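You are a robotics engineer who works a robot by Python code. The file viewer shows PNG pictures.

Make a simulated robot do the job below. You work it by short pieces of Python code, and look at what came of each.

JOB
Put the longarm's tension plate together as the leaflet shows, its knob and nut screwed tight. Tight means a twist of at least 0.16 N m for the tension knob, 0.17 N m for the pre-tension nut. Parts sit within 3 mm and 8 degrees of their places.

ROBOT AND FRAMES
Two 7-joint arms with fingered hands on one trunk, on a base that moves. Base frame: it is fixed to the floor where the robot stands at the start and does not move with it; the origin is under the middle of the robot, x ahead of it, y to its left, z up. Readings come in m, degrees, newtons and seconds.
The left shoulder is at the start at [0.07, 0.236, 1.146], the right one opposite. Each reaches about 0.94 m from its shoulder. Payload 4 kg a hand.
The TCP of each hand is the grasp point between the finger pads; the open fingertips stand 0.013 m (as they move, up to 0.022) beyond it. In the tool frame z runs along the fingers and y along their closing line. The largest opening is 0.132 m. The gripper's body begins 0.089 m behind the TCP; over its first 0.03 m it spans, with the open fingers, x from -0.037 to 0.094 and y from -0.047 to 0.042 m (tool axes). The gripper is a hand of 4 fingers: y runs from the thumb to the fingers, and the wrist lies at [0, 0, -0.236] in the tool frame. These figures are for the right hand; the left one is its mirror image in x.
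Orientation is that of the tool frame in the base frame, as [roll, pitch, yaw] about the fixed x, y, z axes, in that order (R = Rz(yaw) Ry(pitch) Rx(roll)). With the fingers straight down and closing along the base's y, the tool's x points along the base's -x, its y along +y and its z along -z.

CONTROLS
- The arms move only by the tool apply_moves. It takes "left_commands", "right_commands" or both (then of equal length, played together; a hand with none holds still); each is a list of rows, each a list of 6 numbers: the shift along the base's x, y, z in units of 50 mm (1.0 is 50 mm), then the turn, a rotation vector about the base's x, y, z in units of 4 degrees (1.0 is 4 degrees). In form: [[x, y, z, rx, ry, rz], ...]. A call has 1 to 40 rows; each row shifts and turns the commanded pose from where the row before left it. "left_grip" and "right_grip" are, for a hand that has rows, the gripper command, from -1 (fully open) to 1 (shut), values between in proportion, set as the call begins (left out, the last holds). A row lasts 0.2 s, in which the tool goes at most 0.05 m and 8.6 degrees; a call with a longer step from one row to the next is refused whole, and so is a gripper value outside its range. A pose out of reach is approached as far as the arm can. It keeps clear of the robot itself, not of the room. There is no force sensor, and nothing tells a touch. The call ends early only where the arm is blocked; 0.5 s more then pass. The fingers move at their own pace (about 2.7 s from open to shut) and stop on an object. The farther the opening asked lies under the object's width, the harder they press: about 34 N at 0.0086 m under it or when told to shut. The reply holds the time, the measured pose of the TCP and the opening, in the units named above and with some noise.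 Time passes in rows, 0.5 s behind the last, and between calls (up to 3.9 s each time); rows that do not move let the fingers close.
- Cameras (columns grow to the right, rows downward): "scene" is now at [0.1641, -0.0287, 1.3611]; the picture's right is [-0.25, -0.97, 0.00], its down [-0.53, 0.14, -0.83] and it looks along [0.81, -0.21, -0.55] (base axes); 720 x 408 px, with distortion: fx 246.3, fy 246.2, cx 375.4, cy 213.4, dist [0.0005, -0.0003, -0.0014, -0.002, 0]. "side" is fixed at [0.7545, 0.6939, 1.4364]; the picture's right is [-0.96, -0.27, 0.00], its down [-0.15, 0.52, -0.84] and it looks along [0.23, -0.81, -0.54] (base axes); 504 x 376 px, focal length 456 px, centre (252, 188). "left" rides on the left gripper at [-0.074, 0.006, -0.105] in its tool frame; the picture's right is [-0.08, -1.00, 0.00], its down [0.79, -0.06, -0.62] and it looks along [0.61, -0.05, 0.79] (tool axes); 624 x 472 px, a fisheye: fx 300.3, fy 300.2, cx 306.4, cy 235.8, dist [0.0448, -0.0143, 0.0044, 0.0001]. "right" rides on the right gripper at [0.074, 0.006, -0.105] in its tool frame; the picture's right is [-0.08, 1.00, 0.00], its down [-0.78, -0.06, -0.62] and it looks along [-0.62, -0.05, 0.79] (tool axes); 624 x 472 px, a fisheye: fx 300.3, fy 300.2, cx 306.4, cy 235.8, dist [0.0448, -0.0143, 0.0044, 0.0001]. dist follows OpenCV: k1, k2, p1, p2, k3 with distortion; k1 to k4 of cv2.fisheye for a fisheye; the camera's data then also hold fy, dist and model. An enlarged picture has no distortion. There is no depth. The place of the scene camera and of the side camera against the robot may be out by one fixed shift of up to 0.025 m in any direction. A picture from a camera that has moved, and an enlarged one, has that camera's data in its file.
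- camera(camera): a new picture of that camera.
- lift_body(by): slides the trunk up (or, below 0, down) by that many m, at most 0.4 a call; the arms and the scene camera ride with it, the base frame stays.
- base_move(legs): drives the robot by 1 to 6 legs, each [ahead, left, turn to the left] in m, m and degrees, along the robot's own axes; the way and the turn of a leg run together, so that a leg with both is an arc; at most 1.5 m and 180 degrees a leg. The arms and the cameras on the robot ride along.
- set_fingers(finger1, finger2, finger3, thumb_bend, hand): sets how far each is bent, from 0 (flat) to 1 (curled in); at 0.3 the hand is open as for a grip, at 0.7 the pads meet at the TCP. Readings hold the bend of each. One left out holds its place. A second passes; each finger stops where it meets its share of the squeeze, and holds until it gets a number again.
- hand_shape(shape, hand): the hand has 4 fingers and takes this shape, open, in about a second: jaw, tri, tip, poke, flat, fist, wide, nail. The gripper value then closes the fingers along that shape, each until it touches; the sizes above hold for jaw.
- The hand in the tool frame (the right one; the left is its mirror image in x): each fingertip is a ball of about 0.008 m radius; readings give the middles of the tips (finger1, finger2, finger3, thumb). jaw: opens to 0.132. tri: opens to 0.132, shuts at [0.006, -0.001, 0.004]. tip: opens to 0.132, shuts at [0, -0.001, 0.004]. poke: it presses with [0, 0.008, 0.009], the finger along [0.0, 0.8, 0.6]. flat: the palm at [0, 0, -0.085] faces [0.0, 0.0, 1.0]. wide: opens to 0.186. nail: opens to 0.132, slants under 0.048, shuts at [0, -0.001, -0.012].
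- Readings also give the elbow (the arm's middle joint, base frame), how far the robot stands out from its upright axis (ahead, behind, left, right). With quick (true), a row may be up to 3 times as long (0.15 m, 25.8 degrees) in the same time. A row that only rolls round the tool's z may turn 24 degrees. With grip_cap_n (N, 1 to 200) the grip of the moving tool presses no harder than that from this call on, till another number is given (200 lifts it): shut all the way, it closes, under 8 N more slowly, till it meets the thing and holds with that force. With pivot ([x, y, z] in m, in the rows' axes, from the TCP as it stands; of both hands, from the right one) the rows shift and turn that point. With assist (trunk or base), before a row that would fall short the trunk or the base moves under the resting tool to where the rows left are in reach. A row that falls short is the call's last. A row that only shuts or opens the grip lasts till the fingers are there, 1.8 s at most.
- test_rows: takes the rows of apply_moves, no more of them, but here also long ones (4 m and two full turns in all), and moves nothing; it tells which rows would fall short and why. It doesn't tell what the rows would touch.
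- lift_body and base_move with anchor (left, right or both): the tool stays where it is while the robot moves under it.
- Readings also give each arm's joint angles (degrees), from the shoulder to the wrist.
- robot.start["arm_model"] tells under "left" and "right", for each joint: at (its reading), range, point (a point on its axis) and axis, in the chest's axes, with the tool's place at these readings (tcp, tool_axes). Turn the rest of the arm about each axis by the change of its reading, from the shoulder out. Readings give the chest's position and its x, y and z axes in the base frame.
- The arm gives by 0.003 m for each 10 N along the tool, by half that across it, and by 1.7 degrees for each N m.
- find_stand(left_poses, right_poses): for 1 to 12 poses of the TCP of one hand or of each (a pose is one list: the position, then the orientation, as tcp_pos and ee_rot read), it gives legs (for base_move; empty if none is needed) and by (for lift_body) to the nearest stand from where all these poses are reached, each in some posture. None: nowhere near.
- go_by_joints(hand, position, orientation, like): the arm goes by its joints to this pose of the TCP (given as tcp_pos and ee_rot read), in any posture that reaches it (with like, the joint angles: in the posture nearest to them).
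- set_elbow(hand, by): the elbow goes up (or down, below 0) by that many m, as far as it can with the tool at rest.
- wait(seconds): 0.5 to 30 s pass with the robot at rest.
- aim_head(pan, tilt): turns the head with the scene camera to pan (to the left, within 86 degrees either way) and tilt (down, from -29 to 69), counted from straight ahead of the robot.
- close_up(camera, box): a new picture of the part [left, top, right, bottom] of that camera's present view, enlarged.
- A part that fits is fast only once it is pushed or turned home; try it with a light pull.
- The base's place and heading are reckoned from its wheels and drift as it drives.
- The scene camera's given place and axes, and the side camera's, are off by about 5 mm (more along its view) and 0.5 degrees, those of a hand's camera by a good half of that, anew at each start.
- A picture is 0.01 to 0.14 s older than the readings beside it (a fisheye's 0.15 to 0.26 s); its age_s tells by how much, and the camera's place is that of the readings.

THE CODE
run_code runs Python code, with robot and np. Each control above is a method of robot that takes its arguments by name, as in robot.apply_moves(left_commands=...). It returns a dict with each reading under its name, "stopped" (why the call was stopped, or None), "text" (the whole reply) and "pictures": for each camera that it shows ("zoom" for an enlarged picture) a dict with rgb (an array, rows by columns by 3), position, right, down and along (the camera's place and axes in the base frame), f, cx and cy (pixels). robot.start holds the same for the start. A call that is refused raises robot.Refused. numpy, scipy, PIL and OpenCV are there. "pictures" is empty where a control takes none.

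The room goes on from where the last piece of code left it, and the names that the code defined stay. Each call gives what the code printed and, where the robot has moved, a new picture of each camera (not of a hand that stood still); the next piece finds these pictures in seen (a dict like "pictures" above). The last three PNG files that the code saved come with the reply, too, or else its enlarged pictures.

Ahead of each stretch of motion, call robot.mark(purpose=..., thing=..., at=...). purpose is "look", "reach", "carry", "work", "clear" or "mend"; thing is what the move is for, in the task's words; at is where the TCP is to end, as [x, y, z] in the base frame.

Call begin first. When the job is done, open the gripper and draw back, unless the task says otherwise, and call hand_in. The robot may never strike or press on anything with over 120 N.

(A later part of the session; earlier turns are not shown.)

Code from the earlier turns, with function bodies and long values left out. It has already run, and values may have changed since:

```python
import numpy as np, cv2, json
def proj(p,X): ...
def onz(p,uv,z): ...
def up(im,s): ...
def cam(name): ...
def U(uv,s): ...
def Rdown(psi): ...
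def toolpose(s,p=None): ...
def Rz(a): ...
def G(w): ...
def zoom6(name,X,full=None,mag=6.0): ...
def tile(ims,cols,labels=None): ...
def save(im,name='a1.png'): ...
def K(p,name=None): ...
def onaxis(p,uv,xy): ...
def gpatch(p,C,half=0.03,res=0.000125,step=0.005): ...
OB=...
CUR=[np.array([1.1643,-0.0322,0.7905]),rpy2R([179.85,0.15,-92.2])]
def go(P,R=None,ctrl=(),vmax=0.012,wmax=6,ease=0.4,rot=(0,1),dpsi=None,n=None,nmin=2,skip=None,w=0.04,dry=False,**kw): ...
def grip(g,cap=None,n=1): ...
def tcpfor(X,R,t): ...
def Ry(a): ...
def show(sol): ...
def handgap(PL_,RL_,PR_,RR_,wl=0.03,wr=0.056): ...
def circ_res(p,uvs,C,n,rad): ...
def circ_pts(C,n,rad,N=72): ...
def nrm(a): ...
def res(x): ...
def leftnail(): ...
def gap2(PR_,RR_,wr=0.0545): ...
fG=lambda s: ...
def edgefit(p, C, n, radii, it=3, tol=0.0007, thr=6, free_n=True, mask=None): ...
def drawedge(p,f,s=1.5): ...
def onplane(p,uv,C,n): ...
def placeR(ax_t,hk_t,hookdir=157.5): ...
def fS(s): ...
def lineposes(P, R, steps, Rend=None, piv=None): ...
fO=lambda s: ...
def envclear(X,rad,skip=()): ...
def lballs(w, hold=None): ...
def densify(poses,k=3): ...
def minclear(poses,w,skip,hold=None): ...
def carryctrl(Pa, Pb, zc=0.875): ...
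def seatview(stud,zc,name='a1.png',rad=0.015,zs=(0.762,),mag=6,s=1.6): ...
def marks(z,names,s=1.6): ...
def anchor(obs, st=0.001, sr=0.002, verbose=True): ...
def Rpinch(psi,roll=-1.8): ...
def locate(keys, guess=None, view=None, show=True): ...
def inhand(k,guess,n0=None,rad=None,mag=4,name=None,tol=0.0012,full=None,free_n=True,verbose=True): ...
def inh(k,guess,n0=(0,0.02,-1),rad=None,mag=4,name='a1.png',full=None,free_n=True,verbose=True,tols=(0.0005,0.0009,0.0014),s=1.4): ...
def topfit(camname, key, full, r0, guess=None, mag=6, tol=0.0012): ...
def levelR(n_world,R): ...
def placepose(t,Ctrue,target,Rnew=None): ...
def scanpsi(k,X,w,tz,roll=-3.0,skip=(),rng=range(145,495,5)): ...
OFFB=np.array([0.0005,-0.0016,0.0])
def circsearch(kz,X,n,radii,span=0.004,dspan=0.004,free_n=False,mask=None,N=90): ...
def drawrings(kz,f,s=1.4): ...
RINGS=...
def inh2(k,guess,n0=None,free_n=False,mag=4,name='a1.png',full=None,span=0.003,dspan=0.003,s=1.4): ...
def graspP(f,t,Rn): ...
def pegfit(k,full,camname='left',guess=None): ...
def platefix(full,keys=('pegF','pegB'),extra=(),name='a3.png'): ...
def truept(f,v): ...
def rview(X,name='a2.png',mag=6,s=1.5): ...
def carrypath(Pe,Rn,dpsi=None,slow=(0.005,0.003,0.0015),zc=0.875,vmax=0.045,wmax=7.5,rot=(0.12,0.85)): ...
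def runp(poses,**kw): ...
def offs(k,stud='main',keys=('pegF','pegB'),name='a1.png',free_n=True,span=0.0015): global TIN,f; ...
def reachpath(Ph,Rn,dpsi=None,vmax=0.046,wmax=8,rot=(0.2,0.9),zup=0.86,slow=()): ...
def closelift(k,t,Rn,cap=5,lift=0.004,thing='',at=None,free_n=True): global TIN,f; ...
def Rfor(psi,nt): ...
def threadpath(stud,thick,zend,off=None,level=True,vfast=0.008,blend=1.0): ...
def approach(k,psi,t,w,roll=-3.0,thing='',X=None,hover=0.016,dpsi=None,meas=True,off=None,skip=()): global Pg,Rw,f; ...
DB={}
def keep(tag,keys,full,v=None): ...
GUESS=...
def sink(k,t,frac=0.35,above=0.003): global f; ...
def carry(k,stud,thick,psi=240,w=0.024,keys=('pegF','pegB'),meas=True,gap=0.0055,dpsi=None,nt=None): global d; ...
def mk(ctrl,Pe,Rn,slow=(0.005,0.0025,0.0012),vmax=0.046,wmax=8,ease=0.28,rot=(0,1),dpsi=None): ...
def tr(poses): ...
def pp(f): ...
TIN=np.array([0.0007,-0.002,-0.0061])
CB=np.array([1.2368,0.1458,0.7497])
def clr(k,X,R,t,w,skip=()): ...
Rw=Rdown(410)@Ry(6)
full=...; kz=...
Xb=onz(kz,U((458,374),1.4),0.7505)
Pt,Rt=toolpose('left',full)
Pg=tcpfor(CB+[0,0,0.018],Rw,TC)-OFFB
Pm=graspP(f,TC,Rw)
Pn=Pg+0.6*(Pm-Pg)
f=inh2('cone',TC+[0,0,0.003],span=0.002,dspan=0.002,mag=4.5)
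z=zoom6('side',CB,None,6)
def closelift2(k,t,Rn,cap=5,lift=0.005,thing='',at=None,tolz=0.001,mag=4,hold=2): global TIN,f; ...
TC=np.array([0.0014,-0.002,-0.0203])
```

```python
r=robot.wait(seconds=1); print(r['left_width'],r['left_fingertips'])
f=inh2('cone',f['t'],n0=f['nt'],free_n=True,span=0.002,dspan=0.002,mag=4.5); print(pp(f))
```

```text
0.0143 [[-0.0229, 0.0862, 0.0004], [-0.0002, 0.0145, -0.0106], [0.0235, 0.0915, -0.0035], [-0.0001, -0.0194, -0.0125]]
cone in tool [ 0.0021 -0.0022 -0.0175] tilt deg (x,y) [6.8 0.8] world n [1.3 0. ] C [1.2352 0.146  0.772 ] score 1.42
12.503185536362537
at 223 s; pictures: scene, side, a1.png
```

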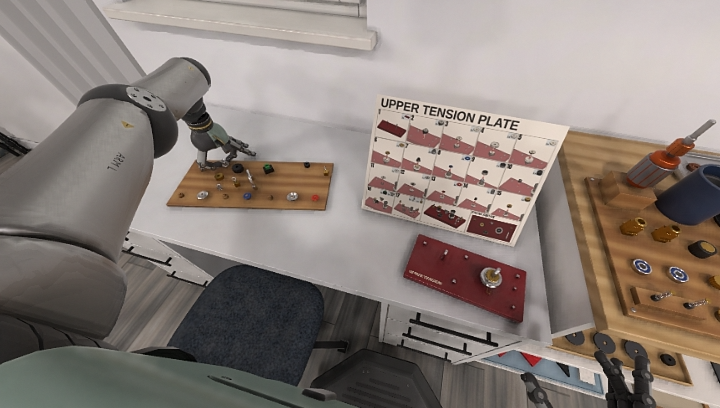

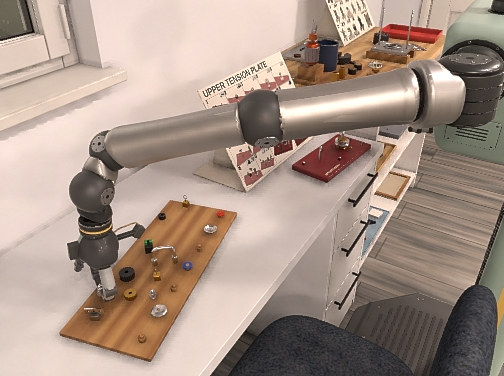

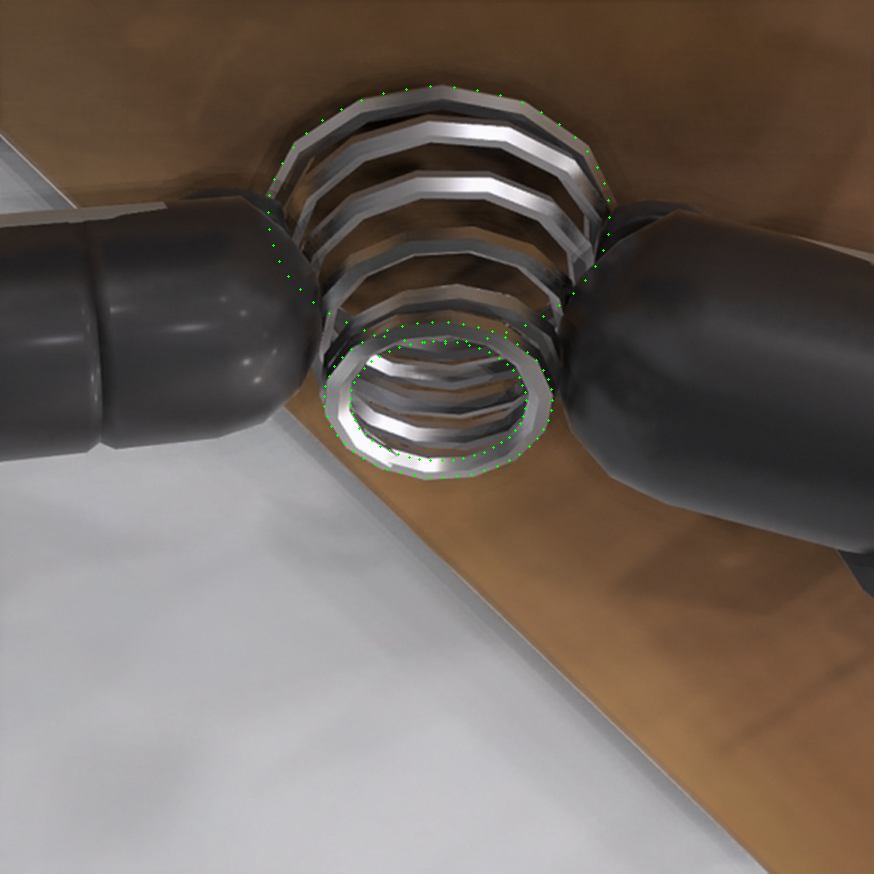

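```python
OB.pop('cone',None); TIN=f['t'].copy()
Rm=Rdown(295)@Ry(6); Pm=np.array([0.99,-0.24,0.81])
poses=mk([CUR[0]+[0,0,0.07],[1.20,0.10,0.835],[1.12,-0.08,0.825]],Pm,Rm,slow=(),vmax=0.04,wmax=8.4,ease=0.25,dpsi=-115,rot=(0.02,1.0))
c=minclear(poses[1:],0.014,()); print(len(poses),c,[np.round(p[0],3).tolist() for p in poses[:5]],tr(poses))
if c[0]>0.005:
    r=runp(poses)
    f=inh2('cone',f['t'],n0=f['nt'],span=0.003,free_n=True,mag=4.5); print('p',pp(f))
```

```text
21 (0.0159, 'desk') [[1.237, 0.147, 0.753], [1.237, 0.147, 0.763], [1.234, 0.143, 0.781], [1.229, 0.135, 0.795], [1.221, 0.123, 0.805]] every row is in reach
rows 20 t 227.5 stopped None P [ 0.9912 -0.2404  0.8095] err mm [ 1.22 -0.4  -0.46] rpy [-179.59   -5.86  -64.64] w 0.0 tips [-0.0001, 0.0043, -0.0106] [0.0002, -0.0088, -0.0123] q [108.9, 47.9, -120.0, 121.1, -64.8, 0.4, 20.4]
cone in tool [ 0.0069 -0.     -0.0212] tilt deg (x,y) [11.5  5.6] world n [-3.  -7.8] C [ 0.9931 -0.2447  0.8314] score 0.55
p 18.614757074973316
at 228 s; pictures: scene, right, left, side, a1.png
```

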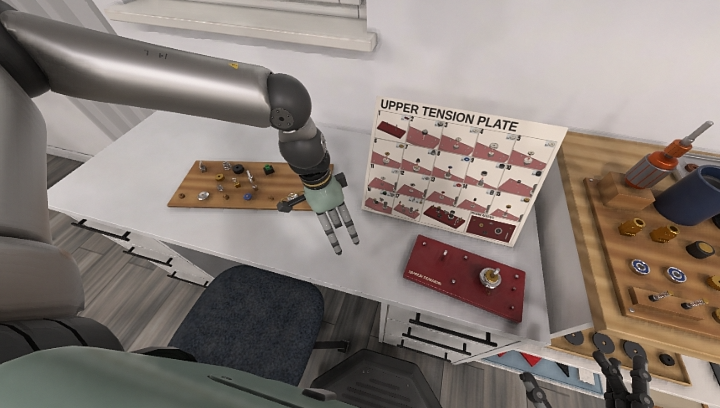

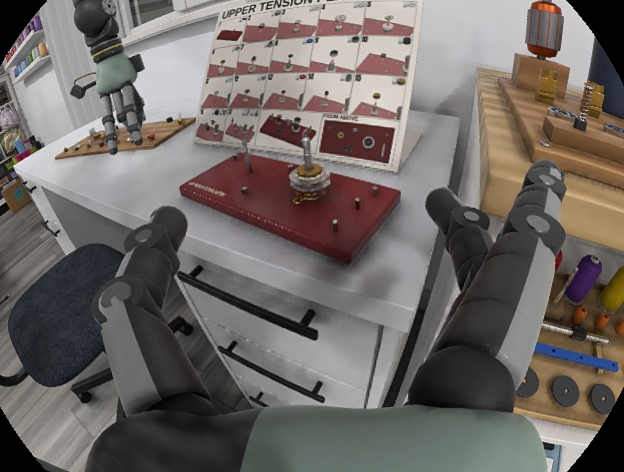

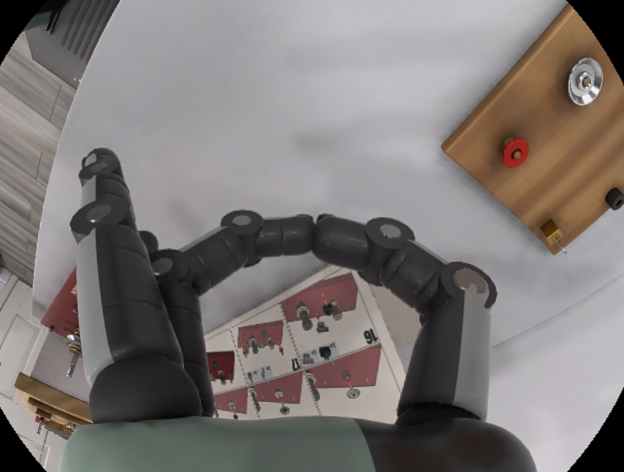

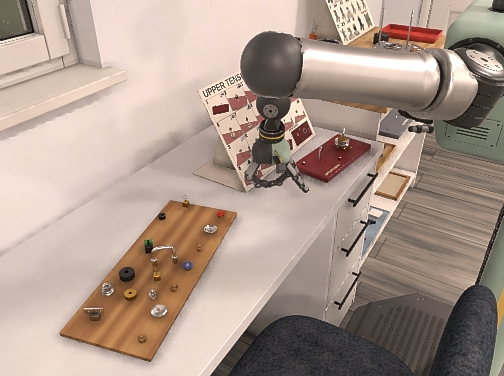

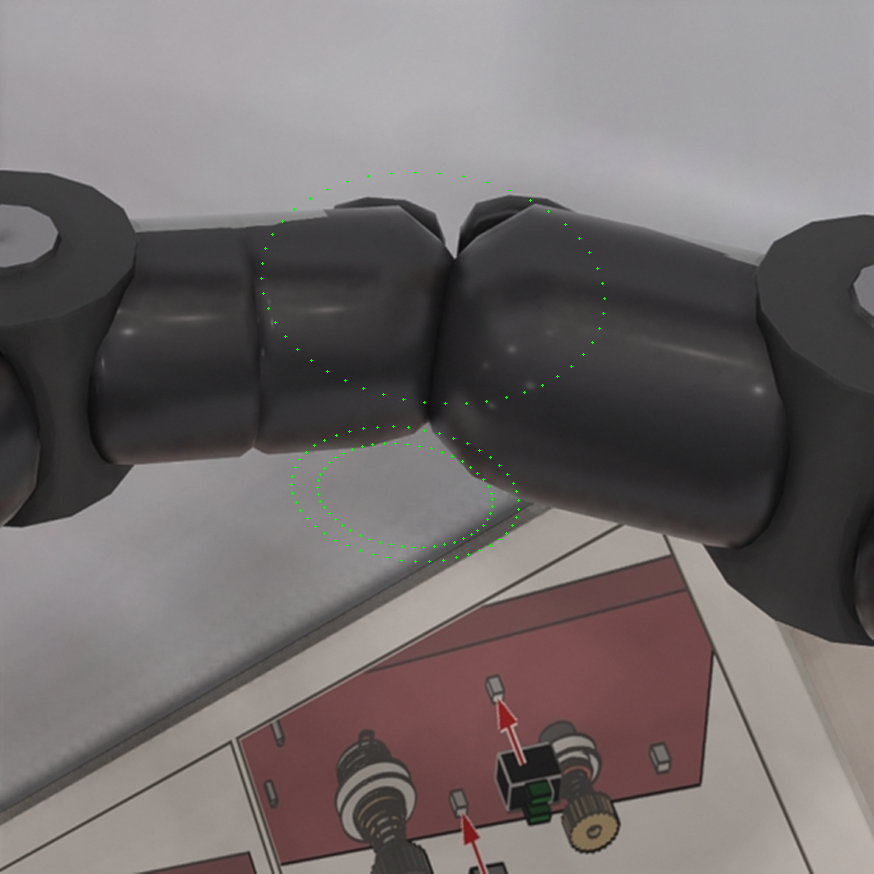

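```python
fs=cam('side'); fc=cam('scene'); Xc=np.array([1.228,0.14,0.758])
z1=zoom6('side',Xc,fs,6); z2=zoom6('scene',Xc,fc,6)
save(up(z1['rgb'],2),'a1.png'); save(up(z2['rgb'],1.5),'a2.png')
for z in (z1,z2):
    g=circsearch(K(z),np.array([1.226,0.140,0.7677]),[0,0,1.],RINGS['cone'],span=0.009,dspan=0.0005); X=onz(K(z),proj(K(z),g['C']),0.7677); print(X,g['score'])
```

```text
[1.2292 0.1405 0.7677] 1.7743284818509282
[1.2297 0.139  0.7677] 1.6627501007156633
at 228 s; pictures: a1.png, a2.png
```

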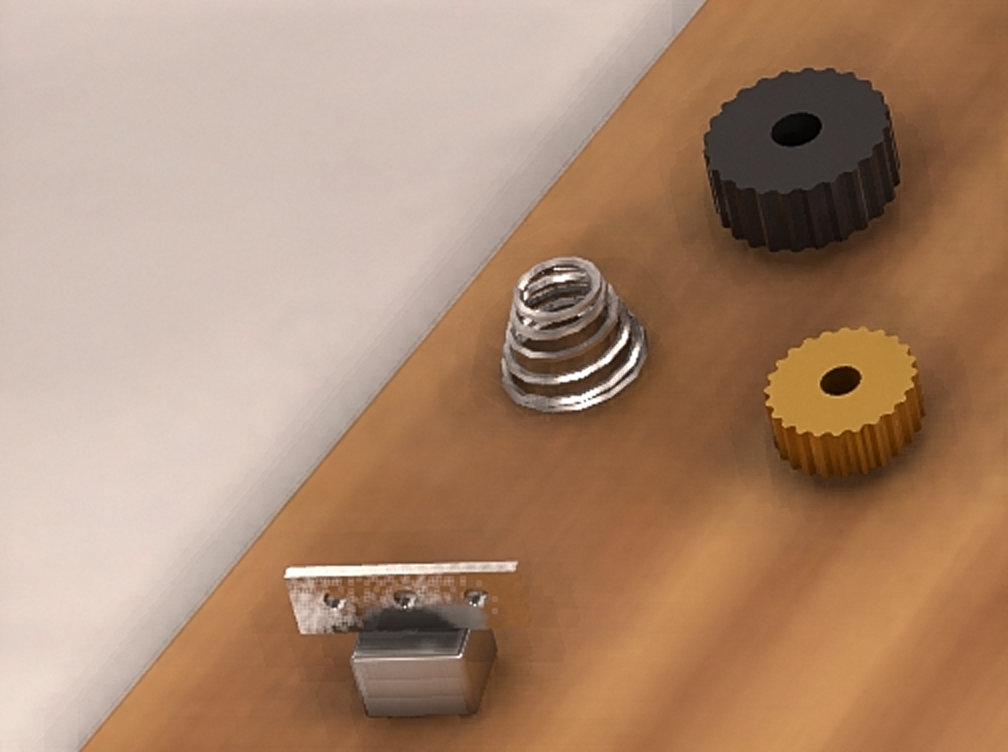

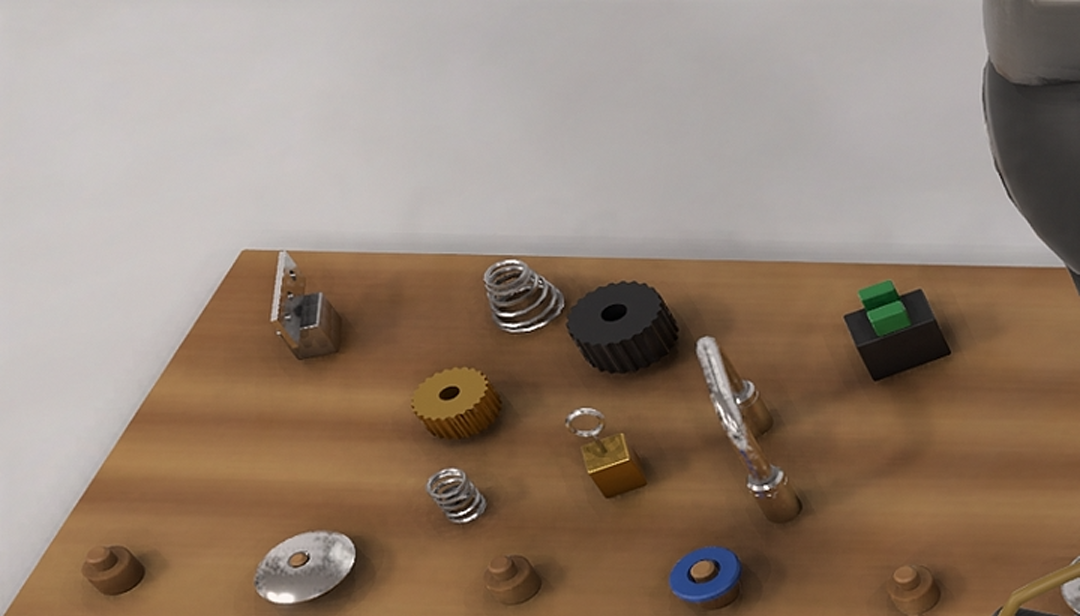

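```python
CB=np.array([1.2295,0.1398,0.7497]); OB['cone']=[(1.2295,0.1398,0.012,0.769)]
for psi in (400,405,410,415,420): print(psi,clr('cone',CB,Rdown(psi)@Ry(3),[0,-0.002,-0.0045],0.032))
Rw=Rdown(408)@Ry(3); TC=np.array([0.0006,-0.002,-0.0227]); Pg=tcpfor(CB+[0,0,0.018],Rw,TC)-OFFB; Ph=Pg+[0,0,0.028]
poses=mk([[1.08,-0.12,0.83],[1.20,0.09,0.84],np.r_[Ph[:2],0.83],np.r_[Ph[:2],0.80]],Ph,Rw,dpsi=113,wmax=8.4,rot=(0,0.97))
c=minclear(poses,0.032,()); print(len(poses),c,tr(poses+[(Pg,Rw),(Pg+[0,0,0.05],Rw)]))
robot.mark(purpose='mend',thing='cone spring',at=[float(x) for x in Pg])
if c[0]>0.003:
    r=runp(poses,grip=G(0.032),hold=1)
    if r: f=inh2('cone',TC+[-0.0015,0,0.028],span=0.004,dspan=0.002,mag=4.5); print('to grasp',((graspP(f,TC,Rw)-Pg)*1e3).round(1))
```

```text
400 (0.0117, 'guide')
405 (0.0104, 'nut')
410 (0.0065, 'nut')
415 (0.0026, 'nut')
420 (-0.0013, 'nut')
23 (0.0087, 'cone') every row is in reach
rows 23 t 232.5 stopped None P [1.2326 0.1401 0.7729] err mm [ 1.74 -0.39 -0.11] rpy [-179.87   -2.97   47.85] w 0.0314 tips [0.0002, 0.0237, -0.0108] [0.0003, -0.026, -0.0122] q [87.7, 36.5, -145.8, 16.7, -61.0, 50.1, 58.6]
cone in tool [-0.0021 -0.0013  0.0044] tilt deg (x,y) [ 3.  -0.1] world n [0. 0.] C [1.2304 0.1396 0.7684] score 1.43
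to grasp [-0.4 -1.4  0.8]
at 233 s; pictures: scene, right, left, side, a1.png
```

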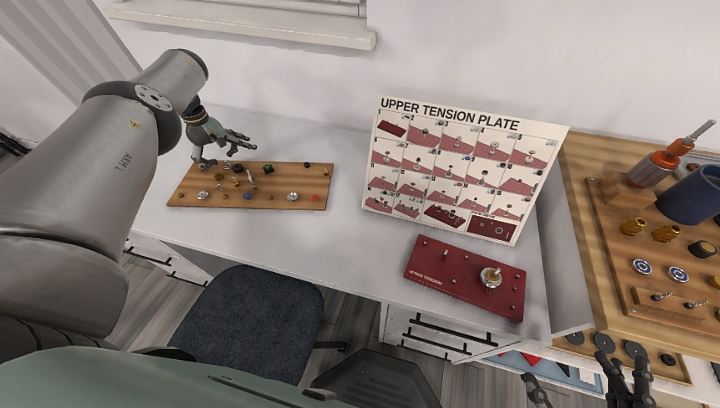

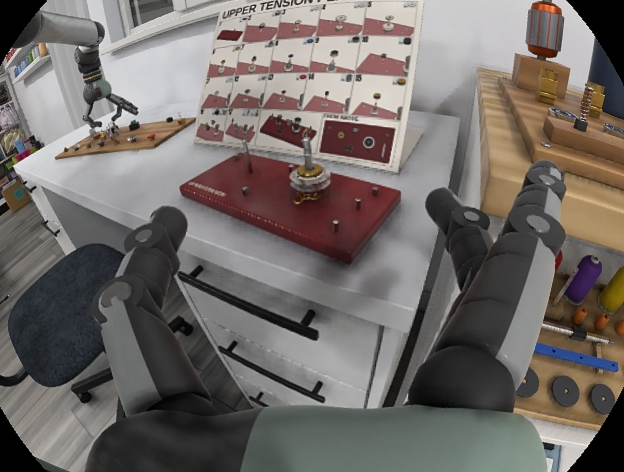

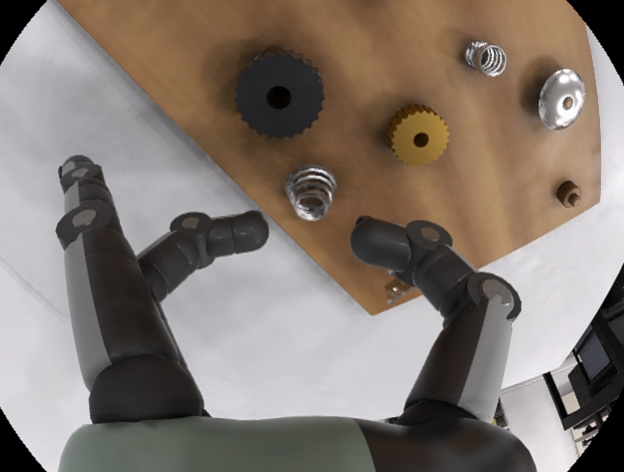

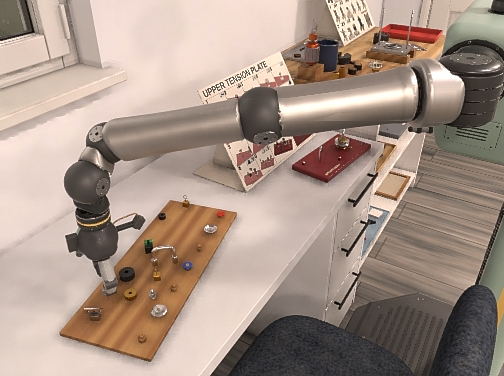

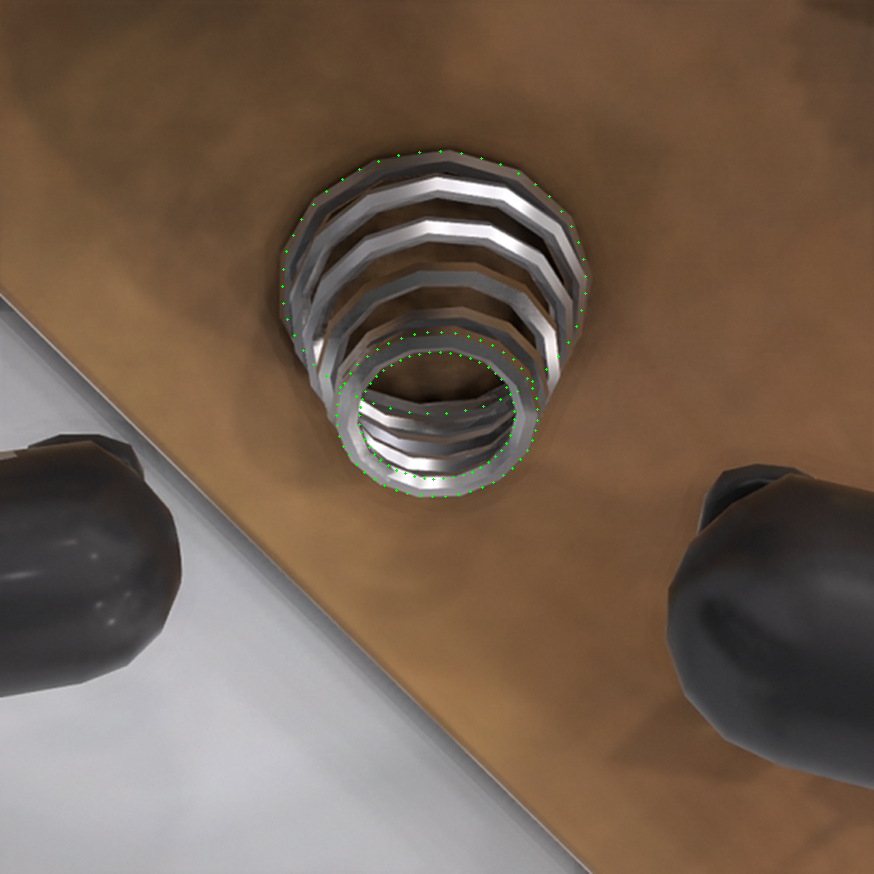

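```python
Pm=graspP(f,TC,Rw); Pn=Pg+0.7*(Pm-Pg); Pn[2]=Pm[2]
r=go(Pn,ctrl=[np.r_[Pn[:2],CUR[0][2]-0.003]],vmax=0.007,ease=0.3,hold=2)
f=inh2('cone',TC,span=0.002,dspan=0.002,mag=4.5); print('to grasp',((graspP(f,TC,Rw)-CUR[0])*1e3).round(1))
z=zoom6('scene',CB,None,6); save(up(z['rgb'],1.5),'a2.png')
```

```text
rows 9 t 234.4 stopped None P [1.2324 0.139  0.7469] err mm [ 1.76 -0.47  1.17] rpy [-179.82   -2.93   47.88] w 0.032 tips [0.0002, 0.0237, -0.0108] [0.0003, -0.026, -0.0122] q [84.6, 36.2, -145.7, 16.2, -56.7, 50.3, 62.1]
cone in tool [ 0.0013 -0.0019 -0.0213] tilt deg (x,y) [ 2.9 -0.2] world n [0. 0.] C [1.2311 0.1405 0.7683] score 1.39
to grasp [ 0.6  0.5 -1.3]
at 234 s; pictures: scene, left, side, a1.png, a2.png
```

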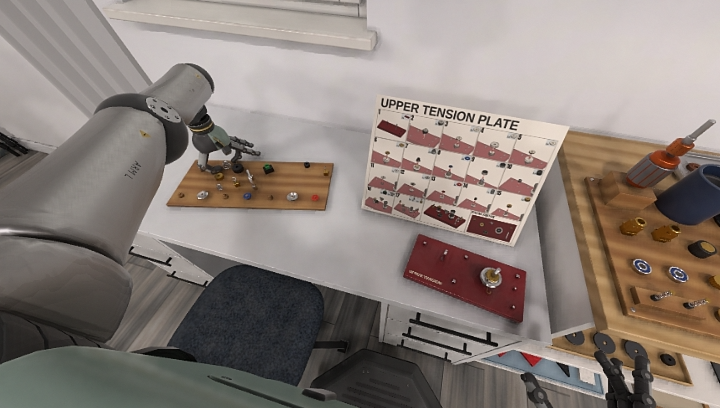

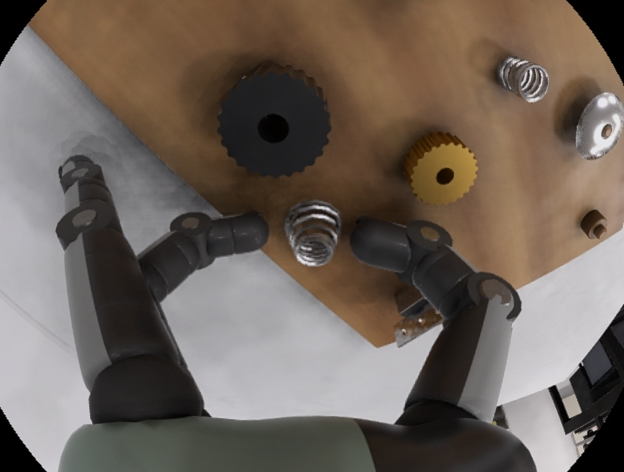

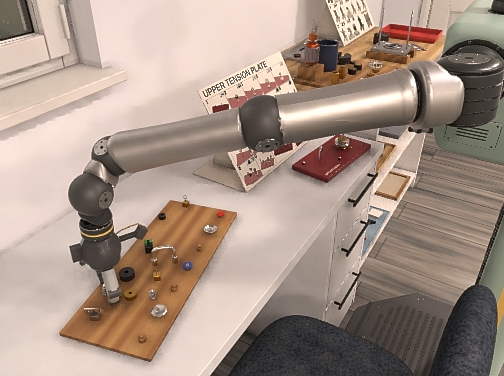

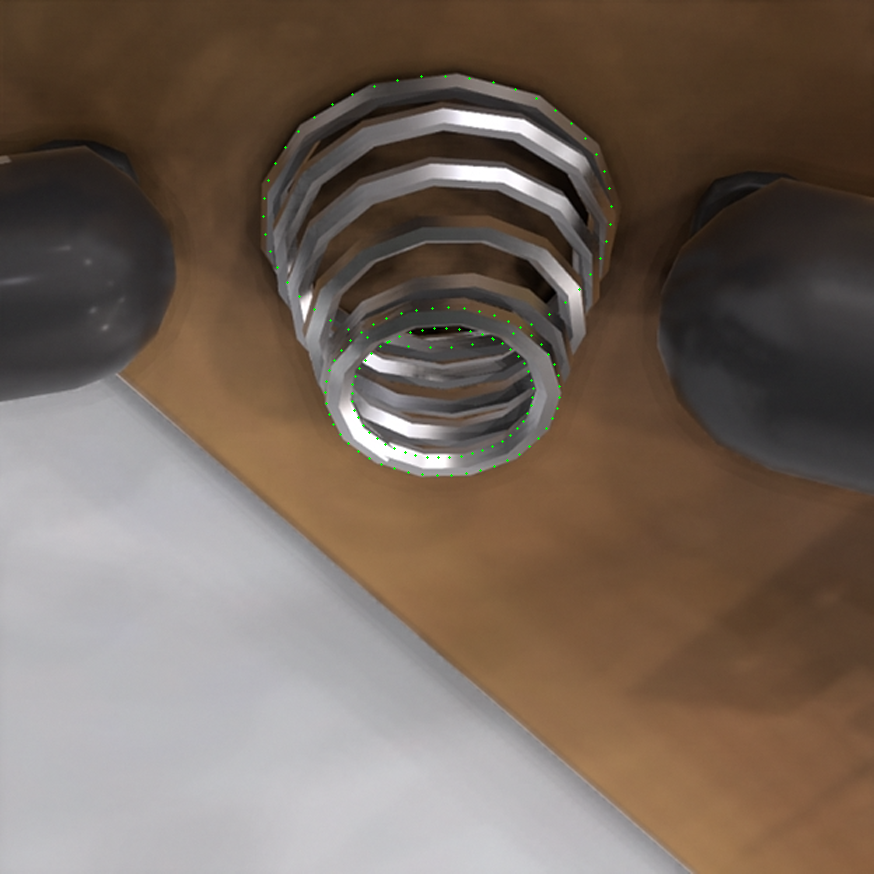

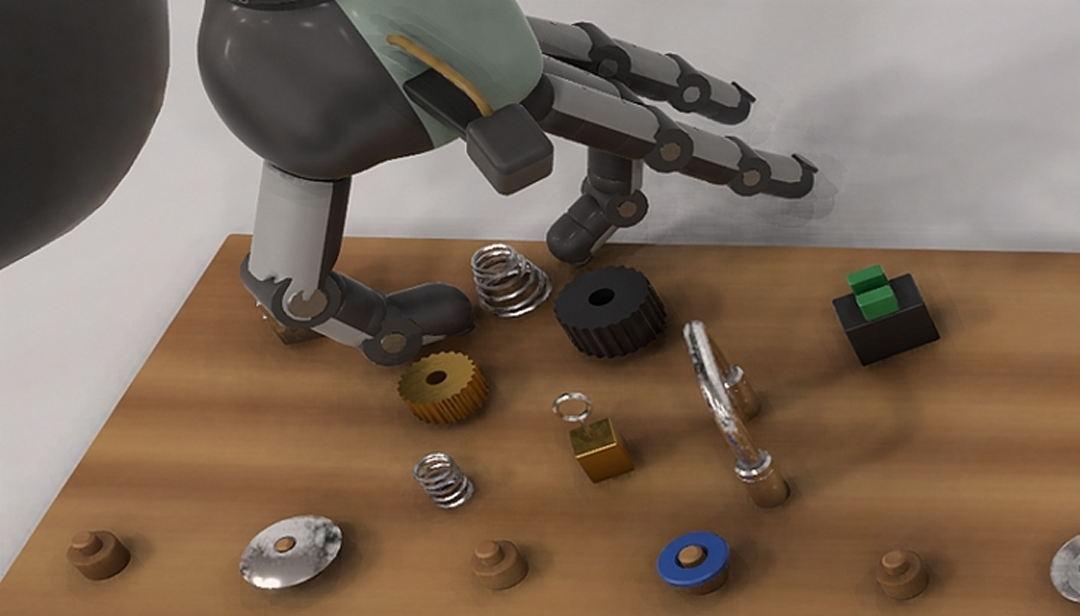

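```python
Pn=graspP(f,TC,Rw); Pn[2]-=0.0002
r=go(Pn,nmin=2,hold=1)
f=inh2('cone',TC,span=0.002,dspan=0.002,mag=4.5); print('to grasp',((graspP(f,TC,Rw)-CUR[0])*1e3).round(1),pp(f))
```

```text
rows 3 t 235.1 stopped None P [1.2323 0.1391 0.7468] err mm [ 1.08 -0.95  2.53] rpy [-179.85   -2.97   47.9 ] w 0.0324 tips [0.0002, 0.0237, -0.0108] [-0.0001, -0.0247, -0.0123] q [84.5, 36.2, -145.9, 16.2, -56.3, 50.5, 62.5]
cone in tool [ 0.0013 -0.0019 -0.0216] tilt deg (x,y) [ 3.  -0.2] world n [0. 0.] C [1.2311 0.1404 0.7684] score 1.38
to grasp [ 0.7  0.5 -1.1] 14.43794351053403
at 235 s; pictures: scene, side, a1.png
```

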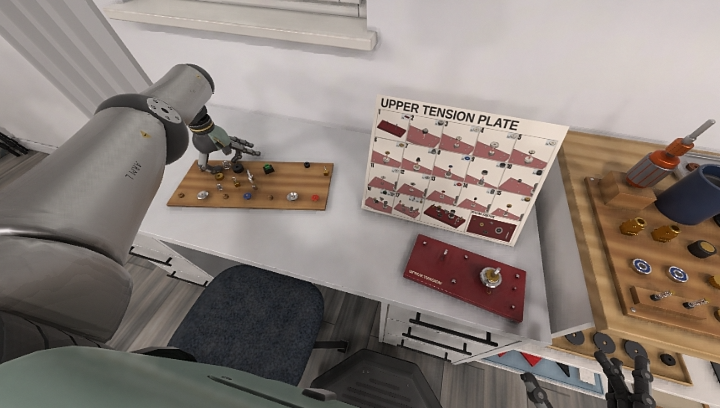

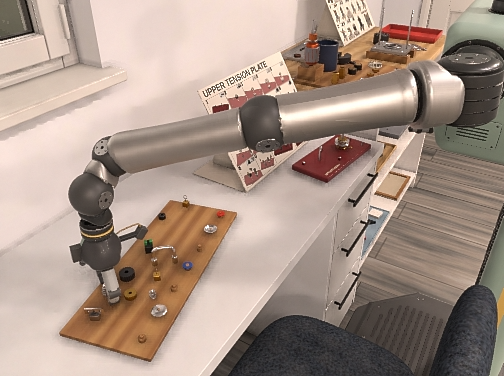

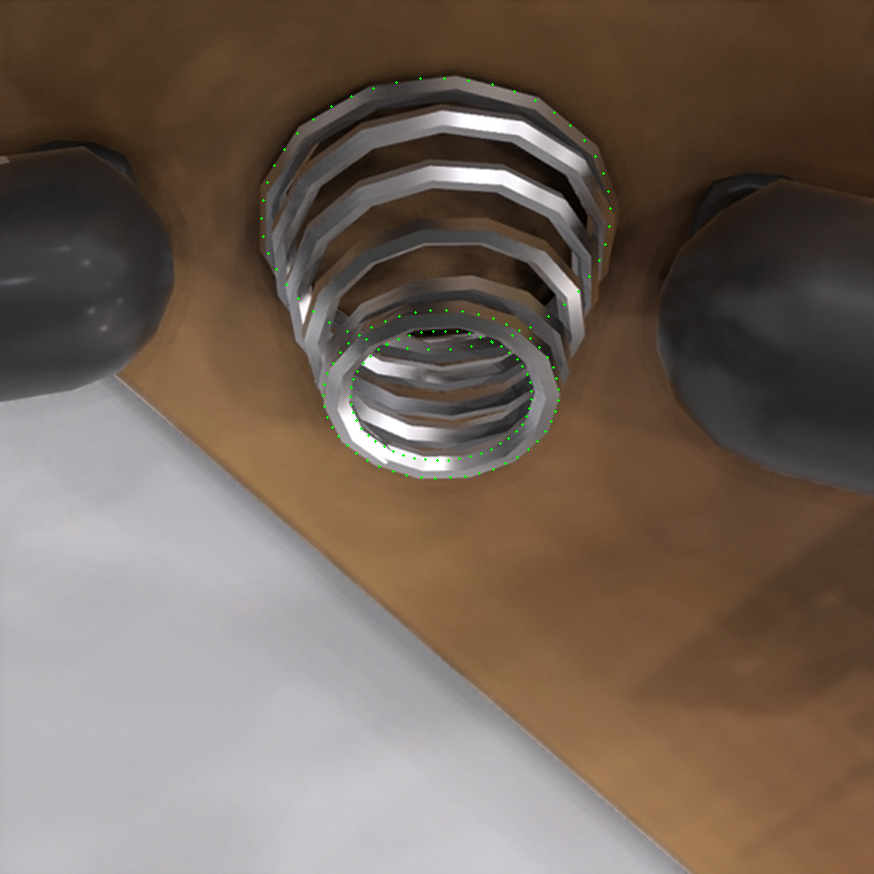

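```python
r=go(CUR[0]+[0,0,0.0017],nmin=1,hold=0)
f=inh2('cone',f['t'],span=0.001,dspan=0.001,mag=4.5,name=None); print(pp(f))
r=grip(1.0,cap=8,n=4)
print(r['left_fingertips'])
f=inh2('cone',f['t'],n0=f['nt'],free_n=True,span=0.002,dspan=0.0015,mag=4.5); print(pp(f))
```

```text
rows 1 t 235.9 stopped None P [1.2324 0.1401 0.7466] err mm [1.1  0.04 0.63] rpy [-179.85   -2.97   47.89] w 0.0315 tips [0.0001, 0.0231, -0.0116] [0.0003, -0.0255, -0.0116] q [85.2, 36.5, -147.0, 17.7, -55.0, 50.5, 64.1]
cone in tool [ 0.0006 -0.0026 -0.0216] tilt deg (x,y) [ 3.  -0.1] world n [0. 0.] C [1.2301 0.1414 0.7682] score 1.4
13.85279827888966
t 237.2 stopped None w 0.0174 tips [-0.0006, 0.0148, -0.0108] [0.0009, -0.0201, -0.0134] [1.2313, 0.1378, 0.7463] [-179.8, -2.9, 47.9]
[[-0.0231, 0.0993, -0.0093], [-0.0006, 0.0148, -0.0108], [0.023, 0.0995, -0.0106], [0.0009, -0.0201, -0.0134]]
cone in tool [ 0.001  -0.0022 -0.0214] tilt deg (x,y) [ 4.1 -0.3] world n [0.7 0.9] C [1.2301 0.1417 0.7675] score 1.37
14.06934873502357
at 237 s; pictures: scene, left, side, a1.png
```

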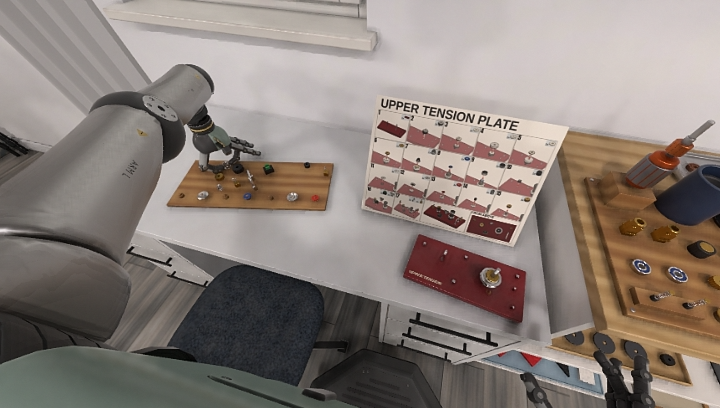

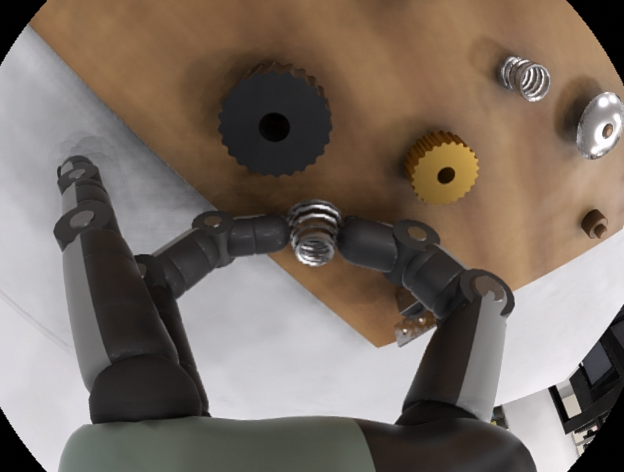

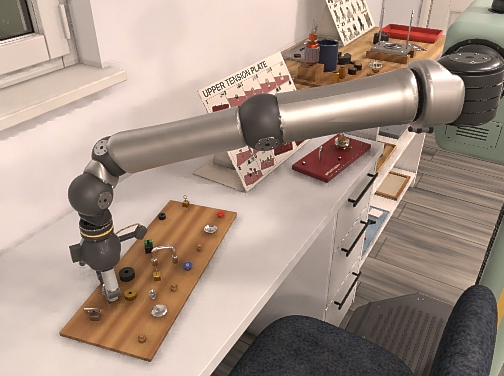

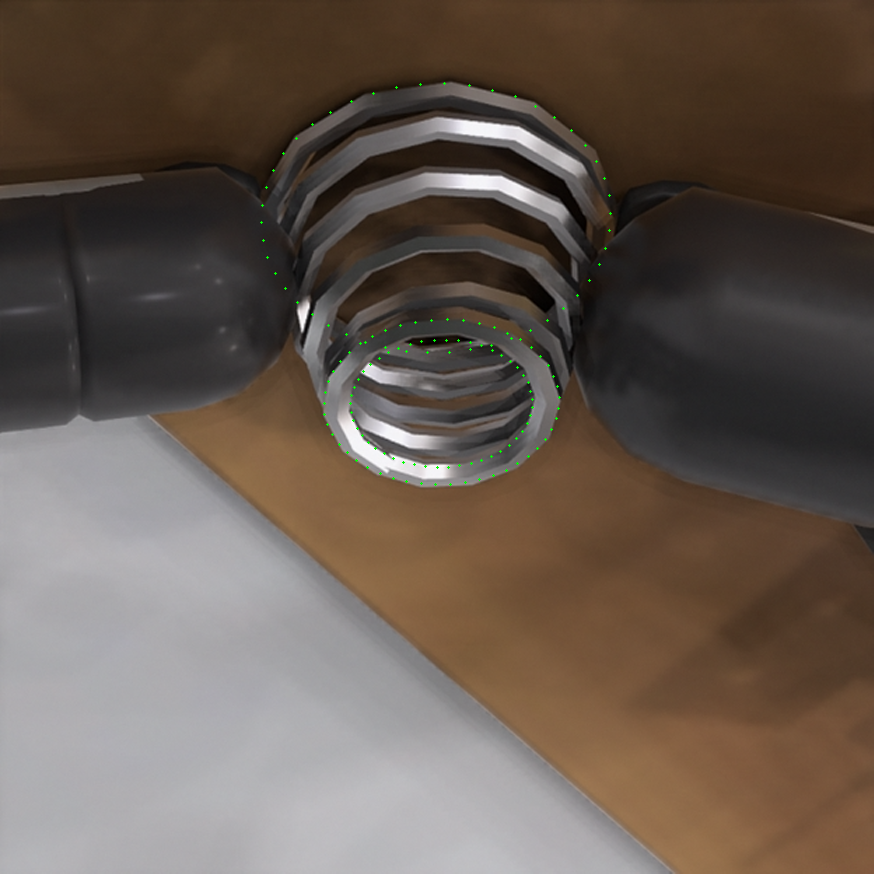

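```python
def gapmm(f):
    return None
r=go(CUR[0]+[0,0,0.007],nmin=3,hold=1)
print(r['left_fingertips'])
f=inh2('cone',f['t']+[0,0,0.001],n0=f['nt'],free_n=True,span=0.002,dspan=0.002,mag=4.5); print(pp(f))
```

```text
rows 4 t 238.2 stopped None P [1.2328 0.1403 0.754 ] err mm [1.55 0.25 1.06] rpy [-179.8    -2.99   47.8 ] w 0.0151 tips [-0.0006, 0.0148, -0.0108] [0.0, -0.0184, -0.0122] q [85.5, 36.6, -146.4, 17.4, -56.4, 50.2, 62.7]
[[-0.0222, 0.0862, 0.0009], [-0.0006, 0.0148, -0.0108], [0.0223, 0.0834, 0.0008], [0.0, -0.0184, -0.0122]]
cone in tool [ 0.0015 -0.002  -0.0208] tilt deg (x,y) [4.1 0.5] world n [1.3 0.3] C [1.2317 0.1419 0.7749] score 1.4
14.147827171920149
at 238 s; pictures: scene, left, side, a1.png
```

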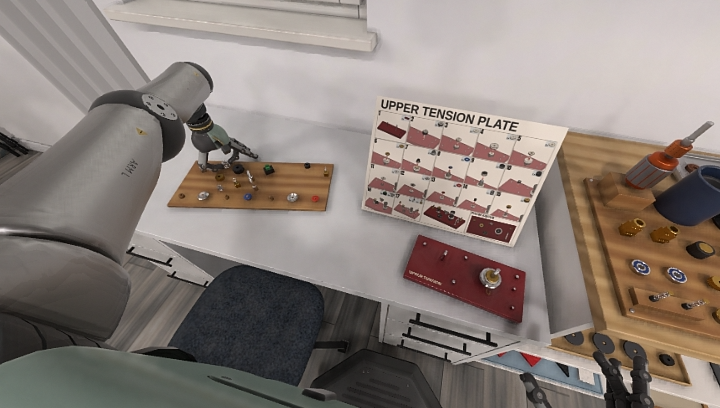

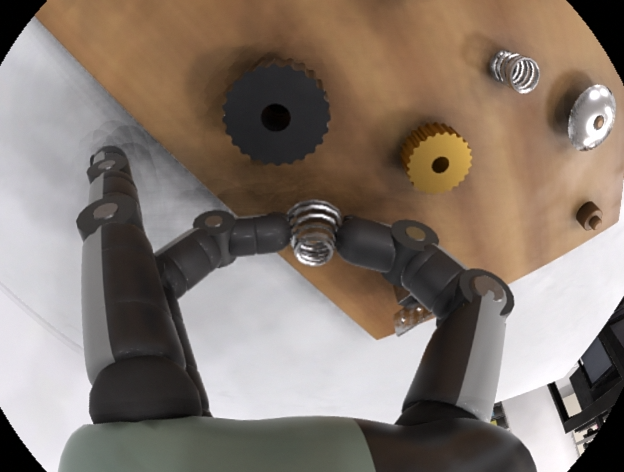

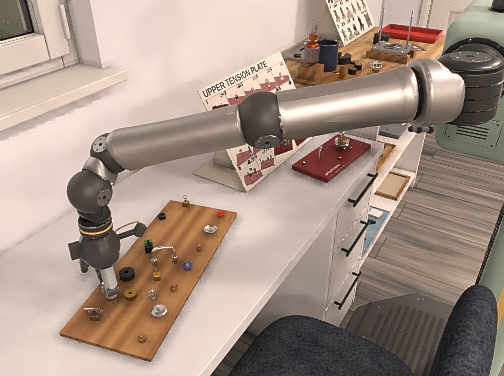

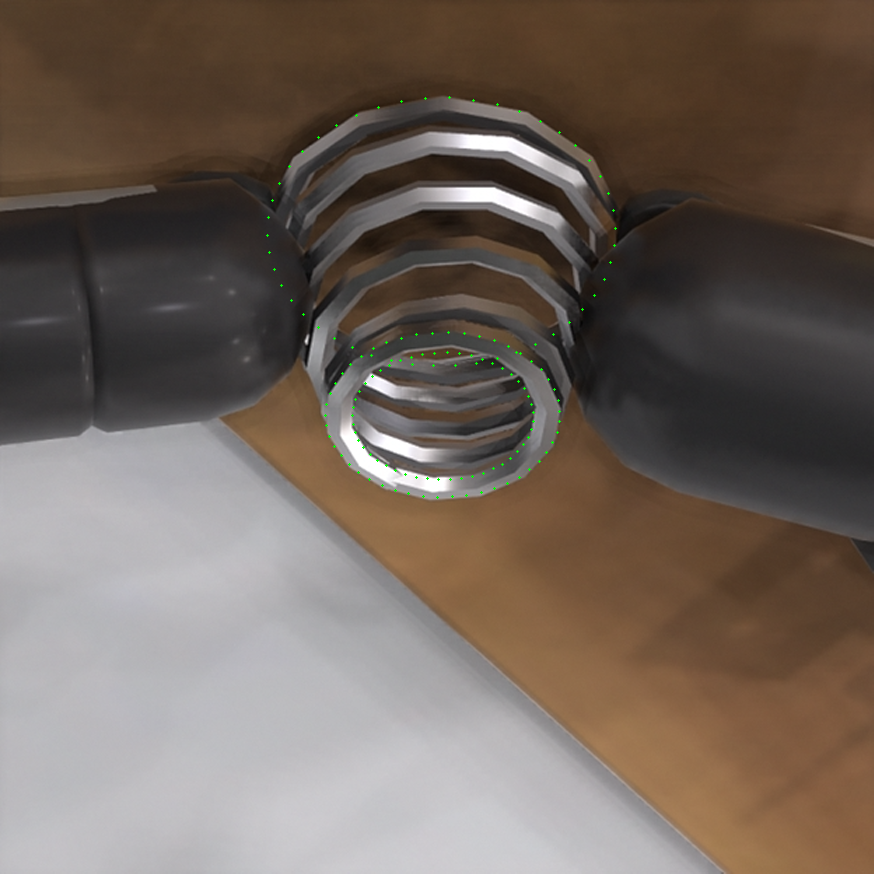

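```python
robot.mark(purpose='carry',thing='cone spring',at=[0.846,-0.602,0.793])
P0,R0=CUR; poses=[(P0,R0),(P0+[0,0,0.004],R0),(P0+[0,0,0.011],Rz(-2)@R0),(P0+[0,0,0.018],Rz(-6)@R0),(P0+[0,0,0.022],Rz(-9)@R0)]
print(minclear(poses,0.015,('cone',)))
r=runp(poses)
f=inh2('cone',f['t'],n0=f['nt'],free_n=True,span=0.003,dspan=0.002,mag=4.5); print(pp(f))
```

```text
(0.0026, 'desk')
rows 4 t 239.4 stopped None P [1.233  0.1385 0.7758] err mm [ 1.73 -1.54  0.81] rpy [-179.89   -2.67   39.27] w 0.0151 tips [-0.0006, 0.0148, -0.0108] [0.0, -0.0184, -0.0122] q [89.2, 37.7, -145.0, 19.5, -60.7, 48.4, 50.6]
cone in tool [ 0.0024 -0.0021 -0.0195] tilt deg (x,y) [4.8 0.2] world n [1.9 1.1] C [1.2328 0.1411 0.7953] score 1.28
14.001432311196714
at 239 s; pictures: scene, left, side, a1.png
```

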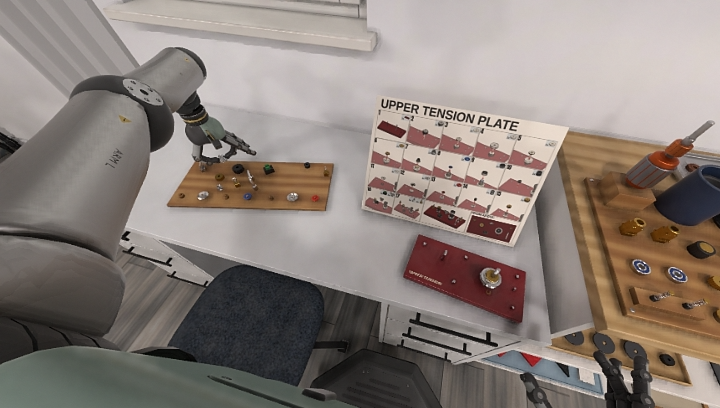

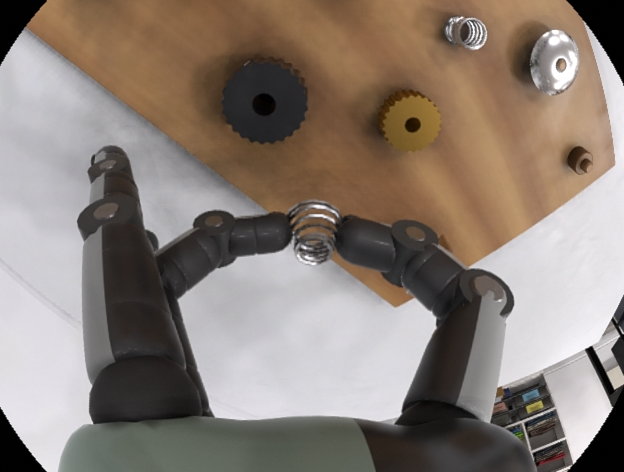

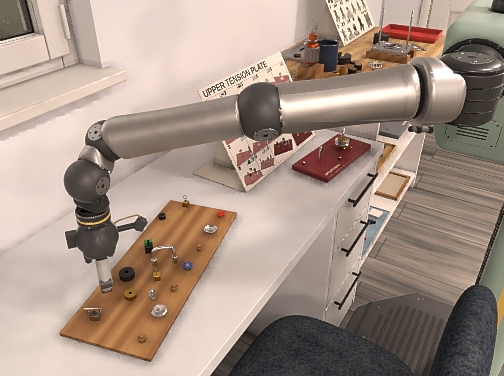

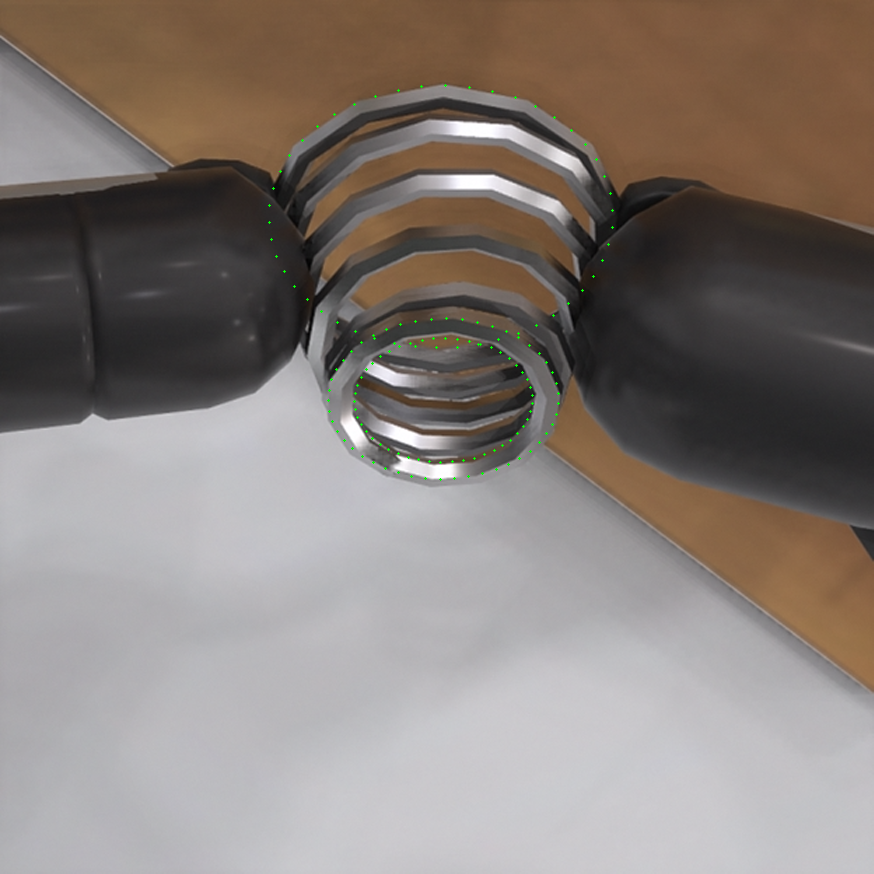

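```python
OB.pop('cone',None)
Rm=Rdown(300)@Ry(4); Pm=np.array([1.0,-0.23,0.785])
poses=mk([CUR[0]+[0,-0.005,0.025],[1.235,0.02,0.815],[1.19,-0.15,0.80],[1.08,-0.21,0.79]],Pm,Rm,slow=(),vmax=0.027,wmax=7,ease=0.2,dpsi=-99,rot=(0.05,1.0))
c=minclear(poses[1:],0.015,()); print(len(poses),c,[np.round(p[0],3).tolist() for p in poses[:6]],tr(poses))
if c[0]>0.008:
    r=runp(poses)
    f=inh2('cone',f['t'],n0=f['nt'],span=0.003,free_n=True,mag=4.5); print('p',pp(f))
```

```text
23 (0.0185, 'pig2') [[1.231, 0.14, 0.775], [1.231, 0.138, 0.78], [1.231, 0.129, 0.785], [1.23, 0.114, 0.791], [1.229, 0.093, 0.795], [1.225, 0.068, 0.799]] every row is in reach
rows 22 t 244.7 stopped None P [ 1.0017 -0.2299  0.7847] err mm [ 1.69  0.09 -0.27] rpy [-179.82   -4.06  -59.76] w 0.0151 tips [-0.0005, 0.0139, -0.0105] [0.0, -0.0184, -0.0122] q [104.0, 47.4, -119.0, 116.8, -65.5, -1.5, 21.5]
cone in tool [ 0.0041 -0.0024 -0.017 ] tilt deg (x,y) [ 2.3 -2.2] world n [0.9 2.6] C [ 1.0051 -0.2312  0.802 ] score 1.35
p 13.771833279667792
at 245 s; pictures: scene, right, left, side, a1.png
```

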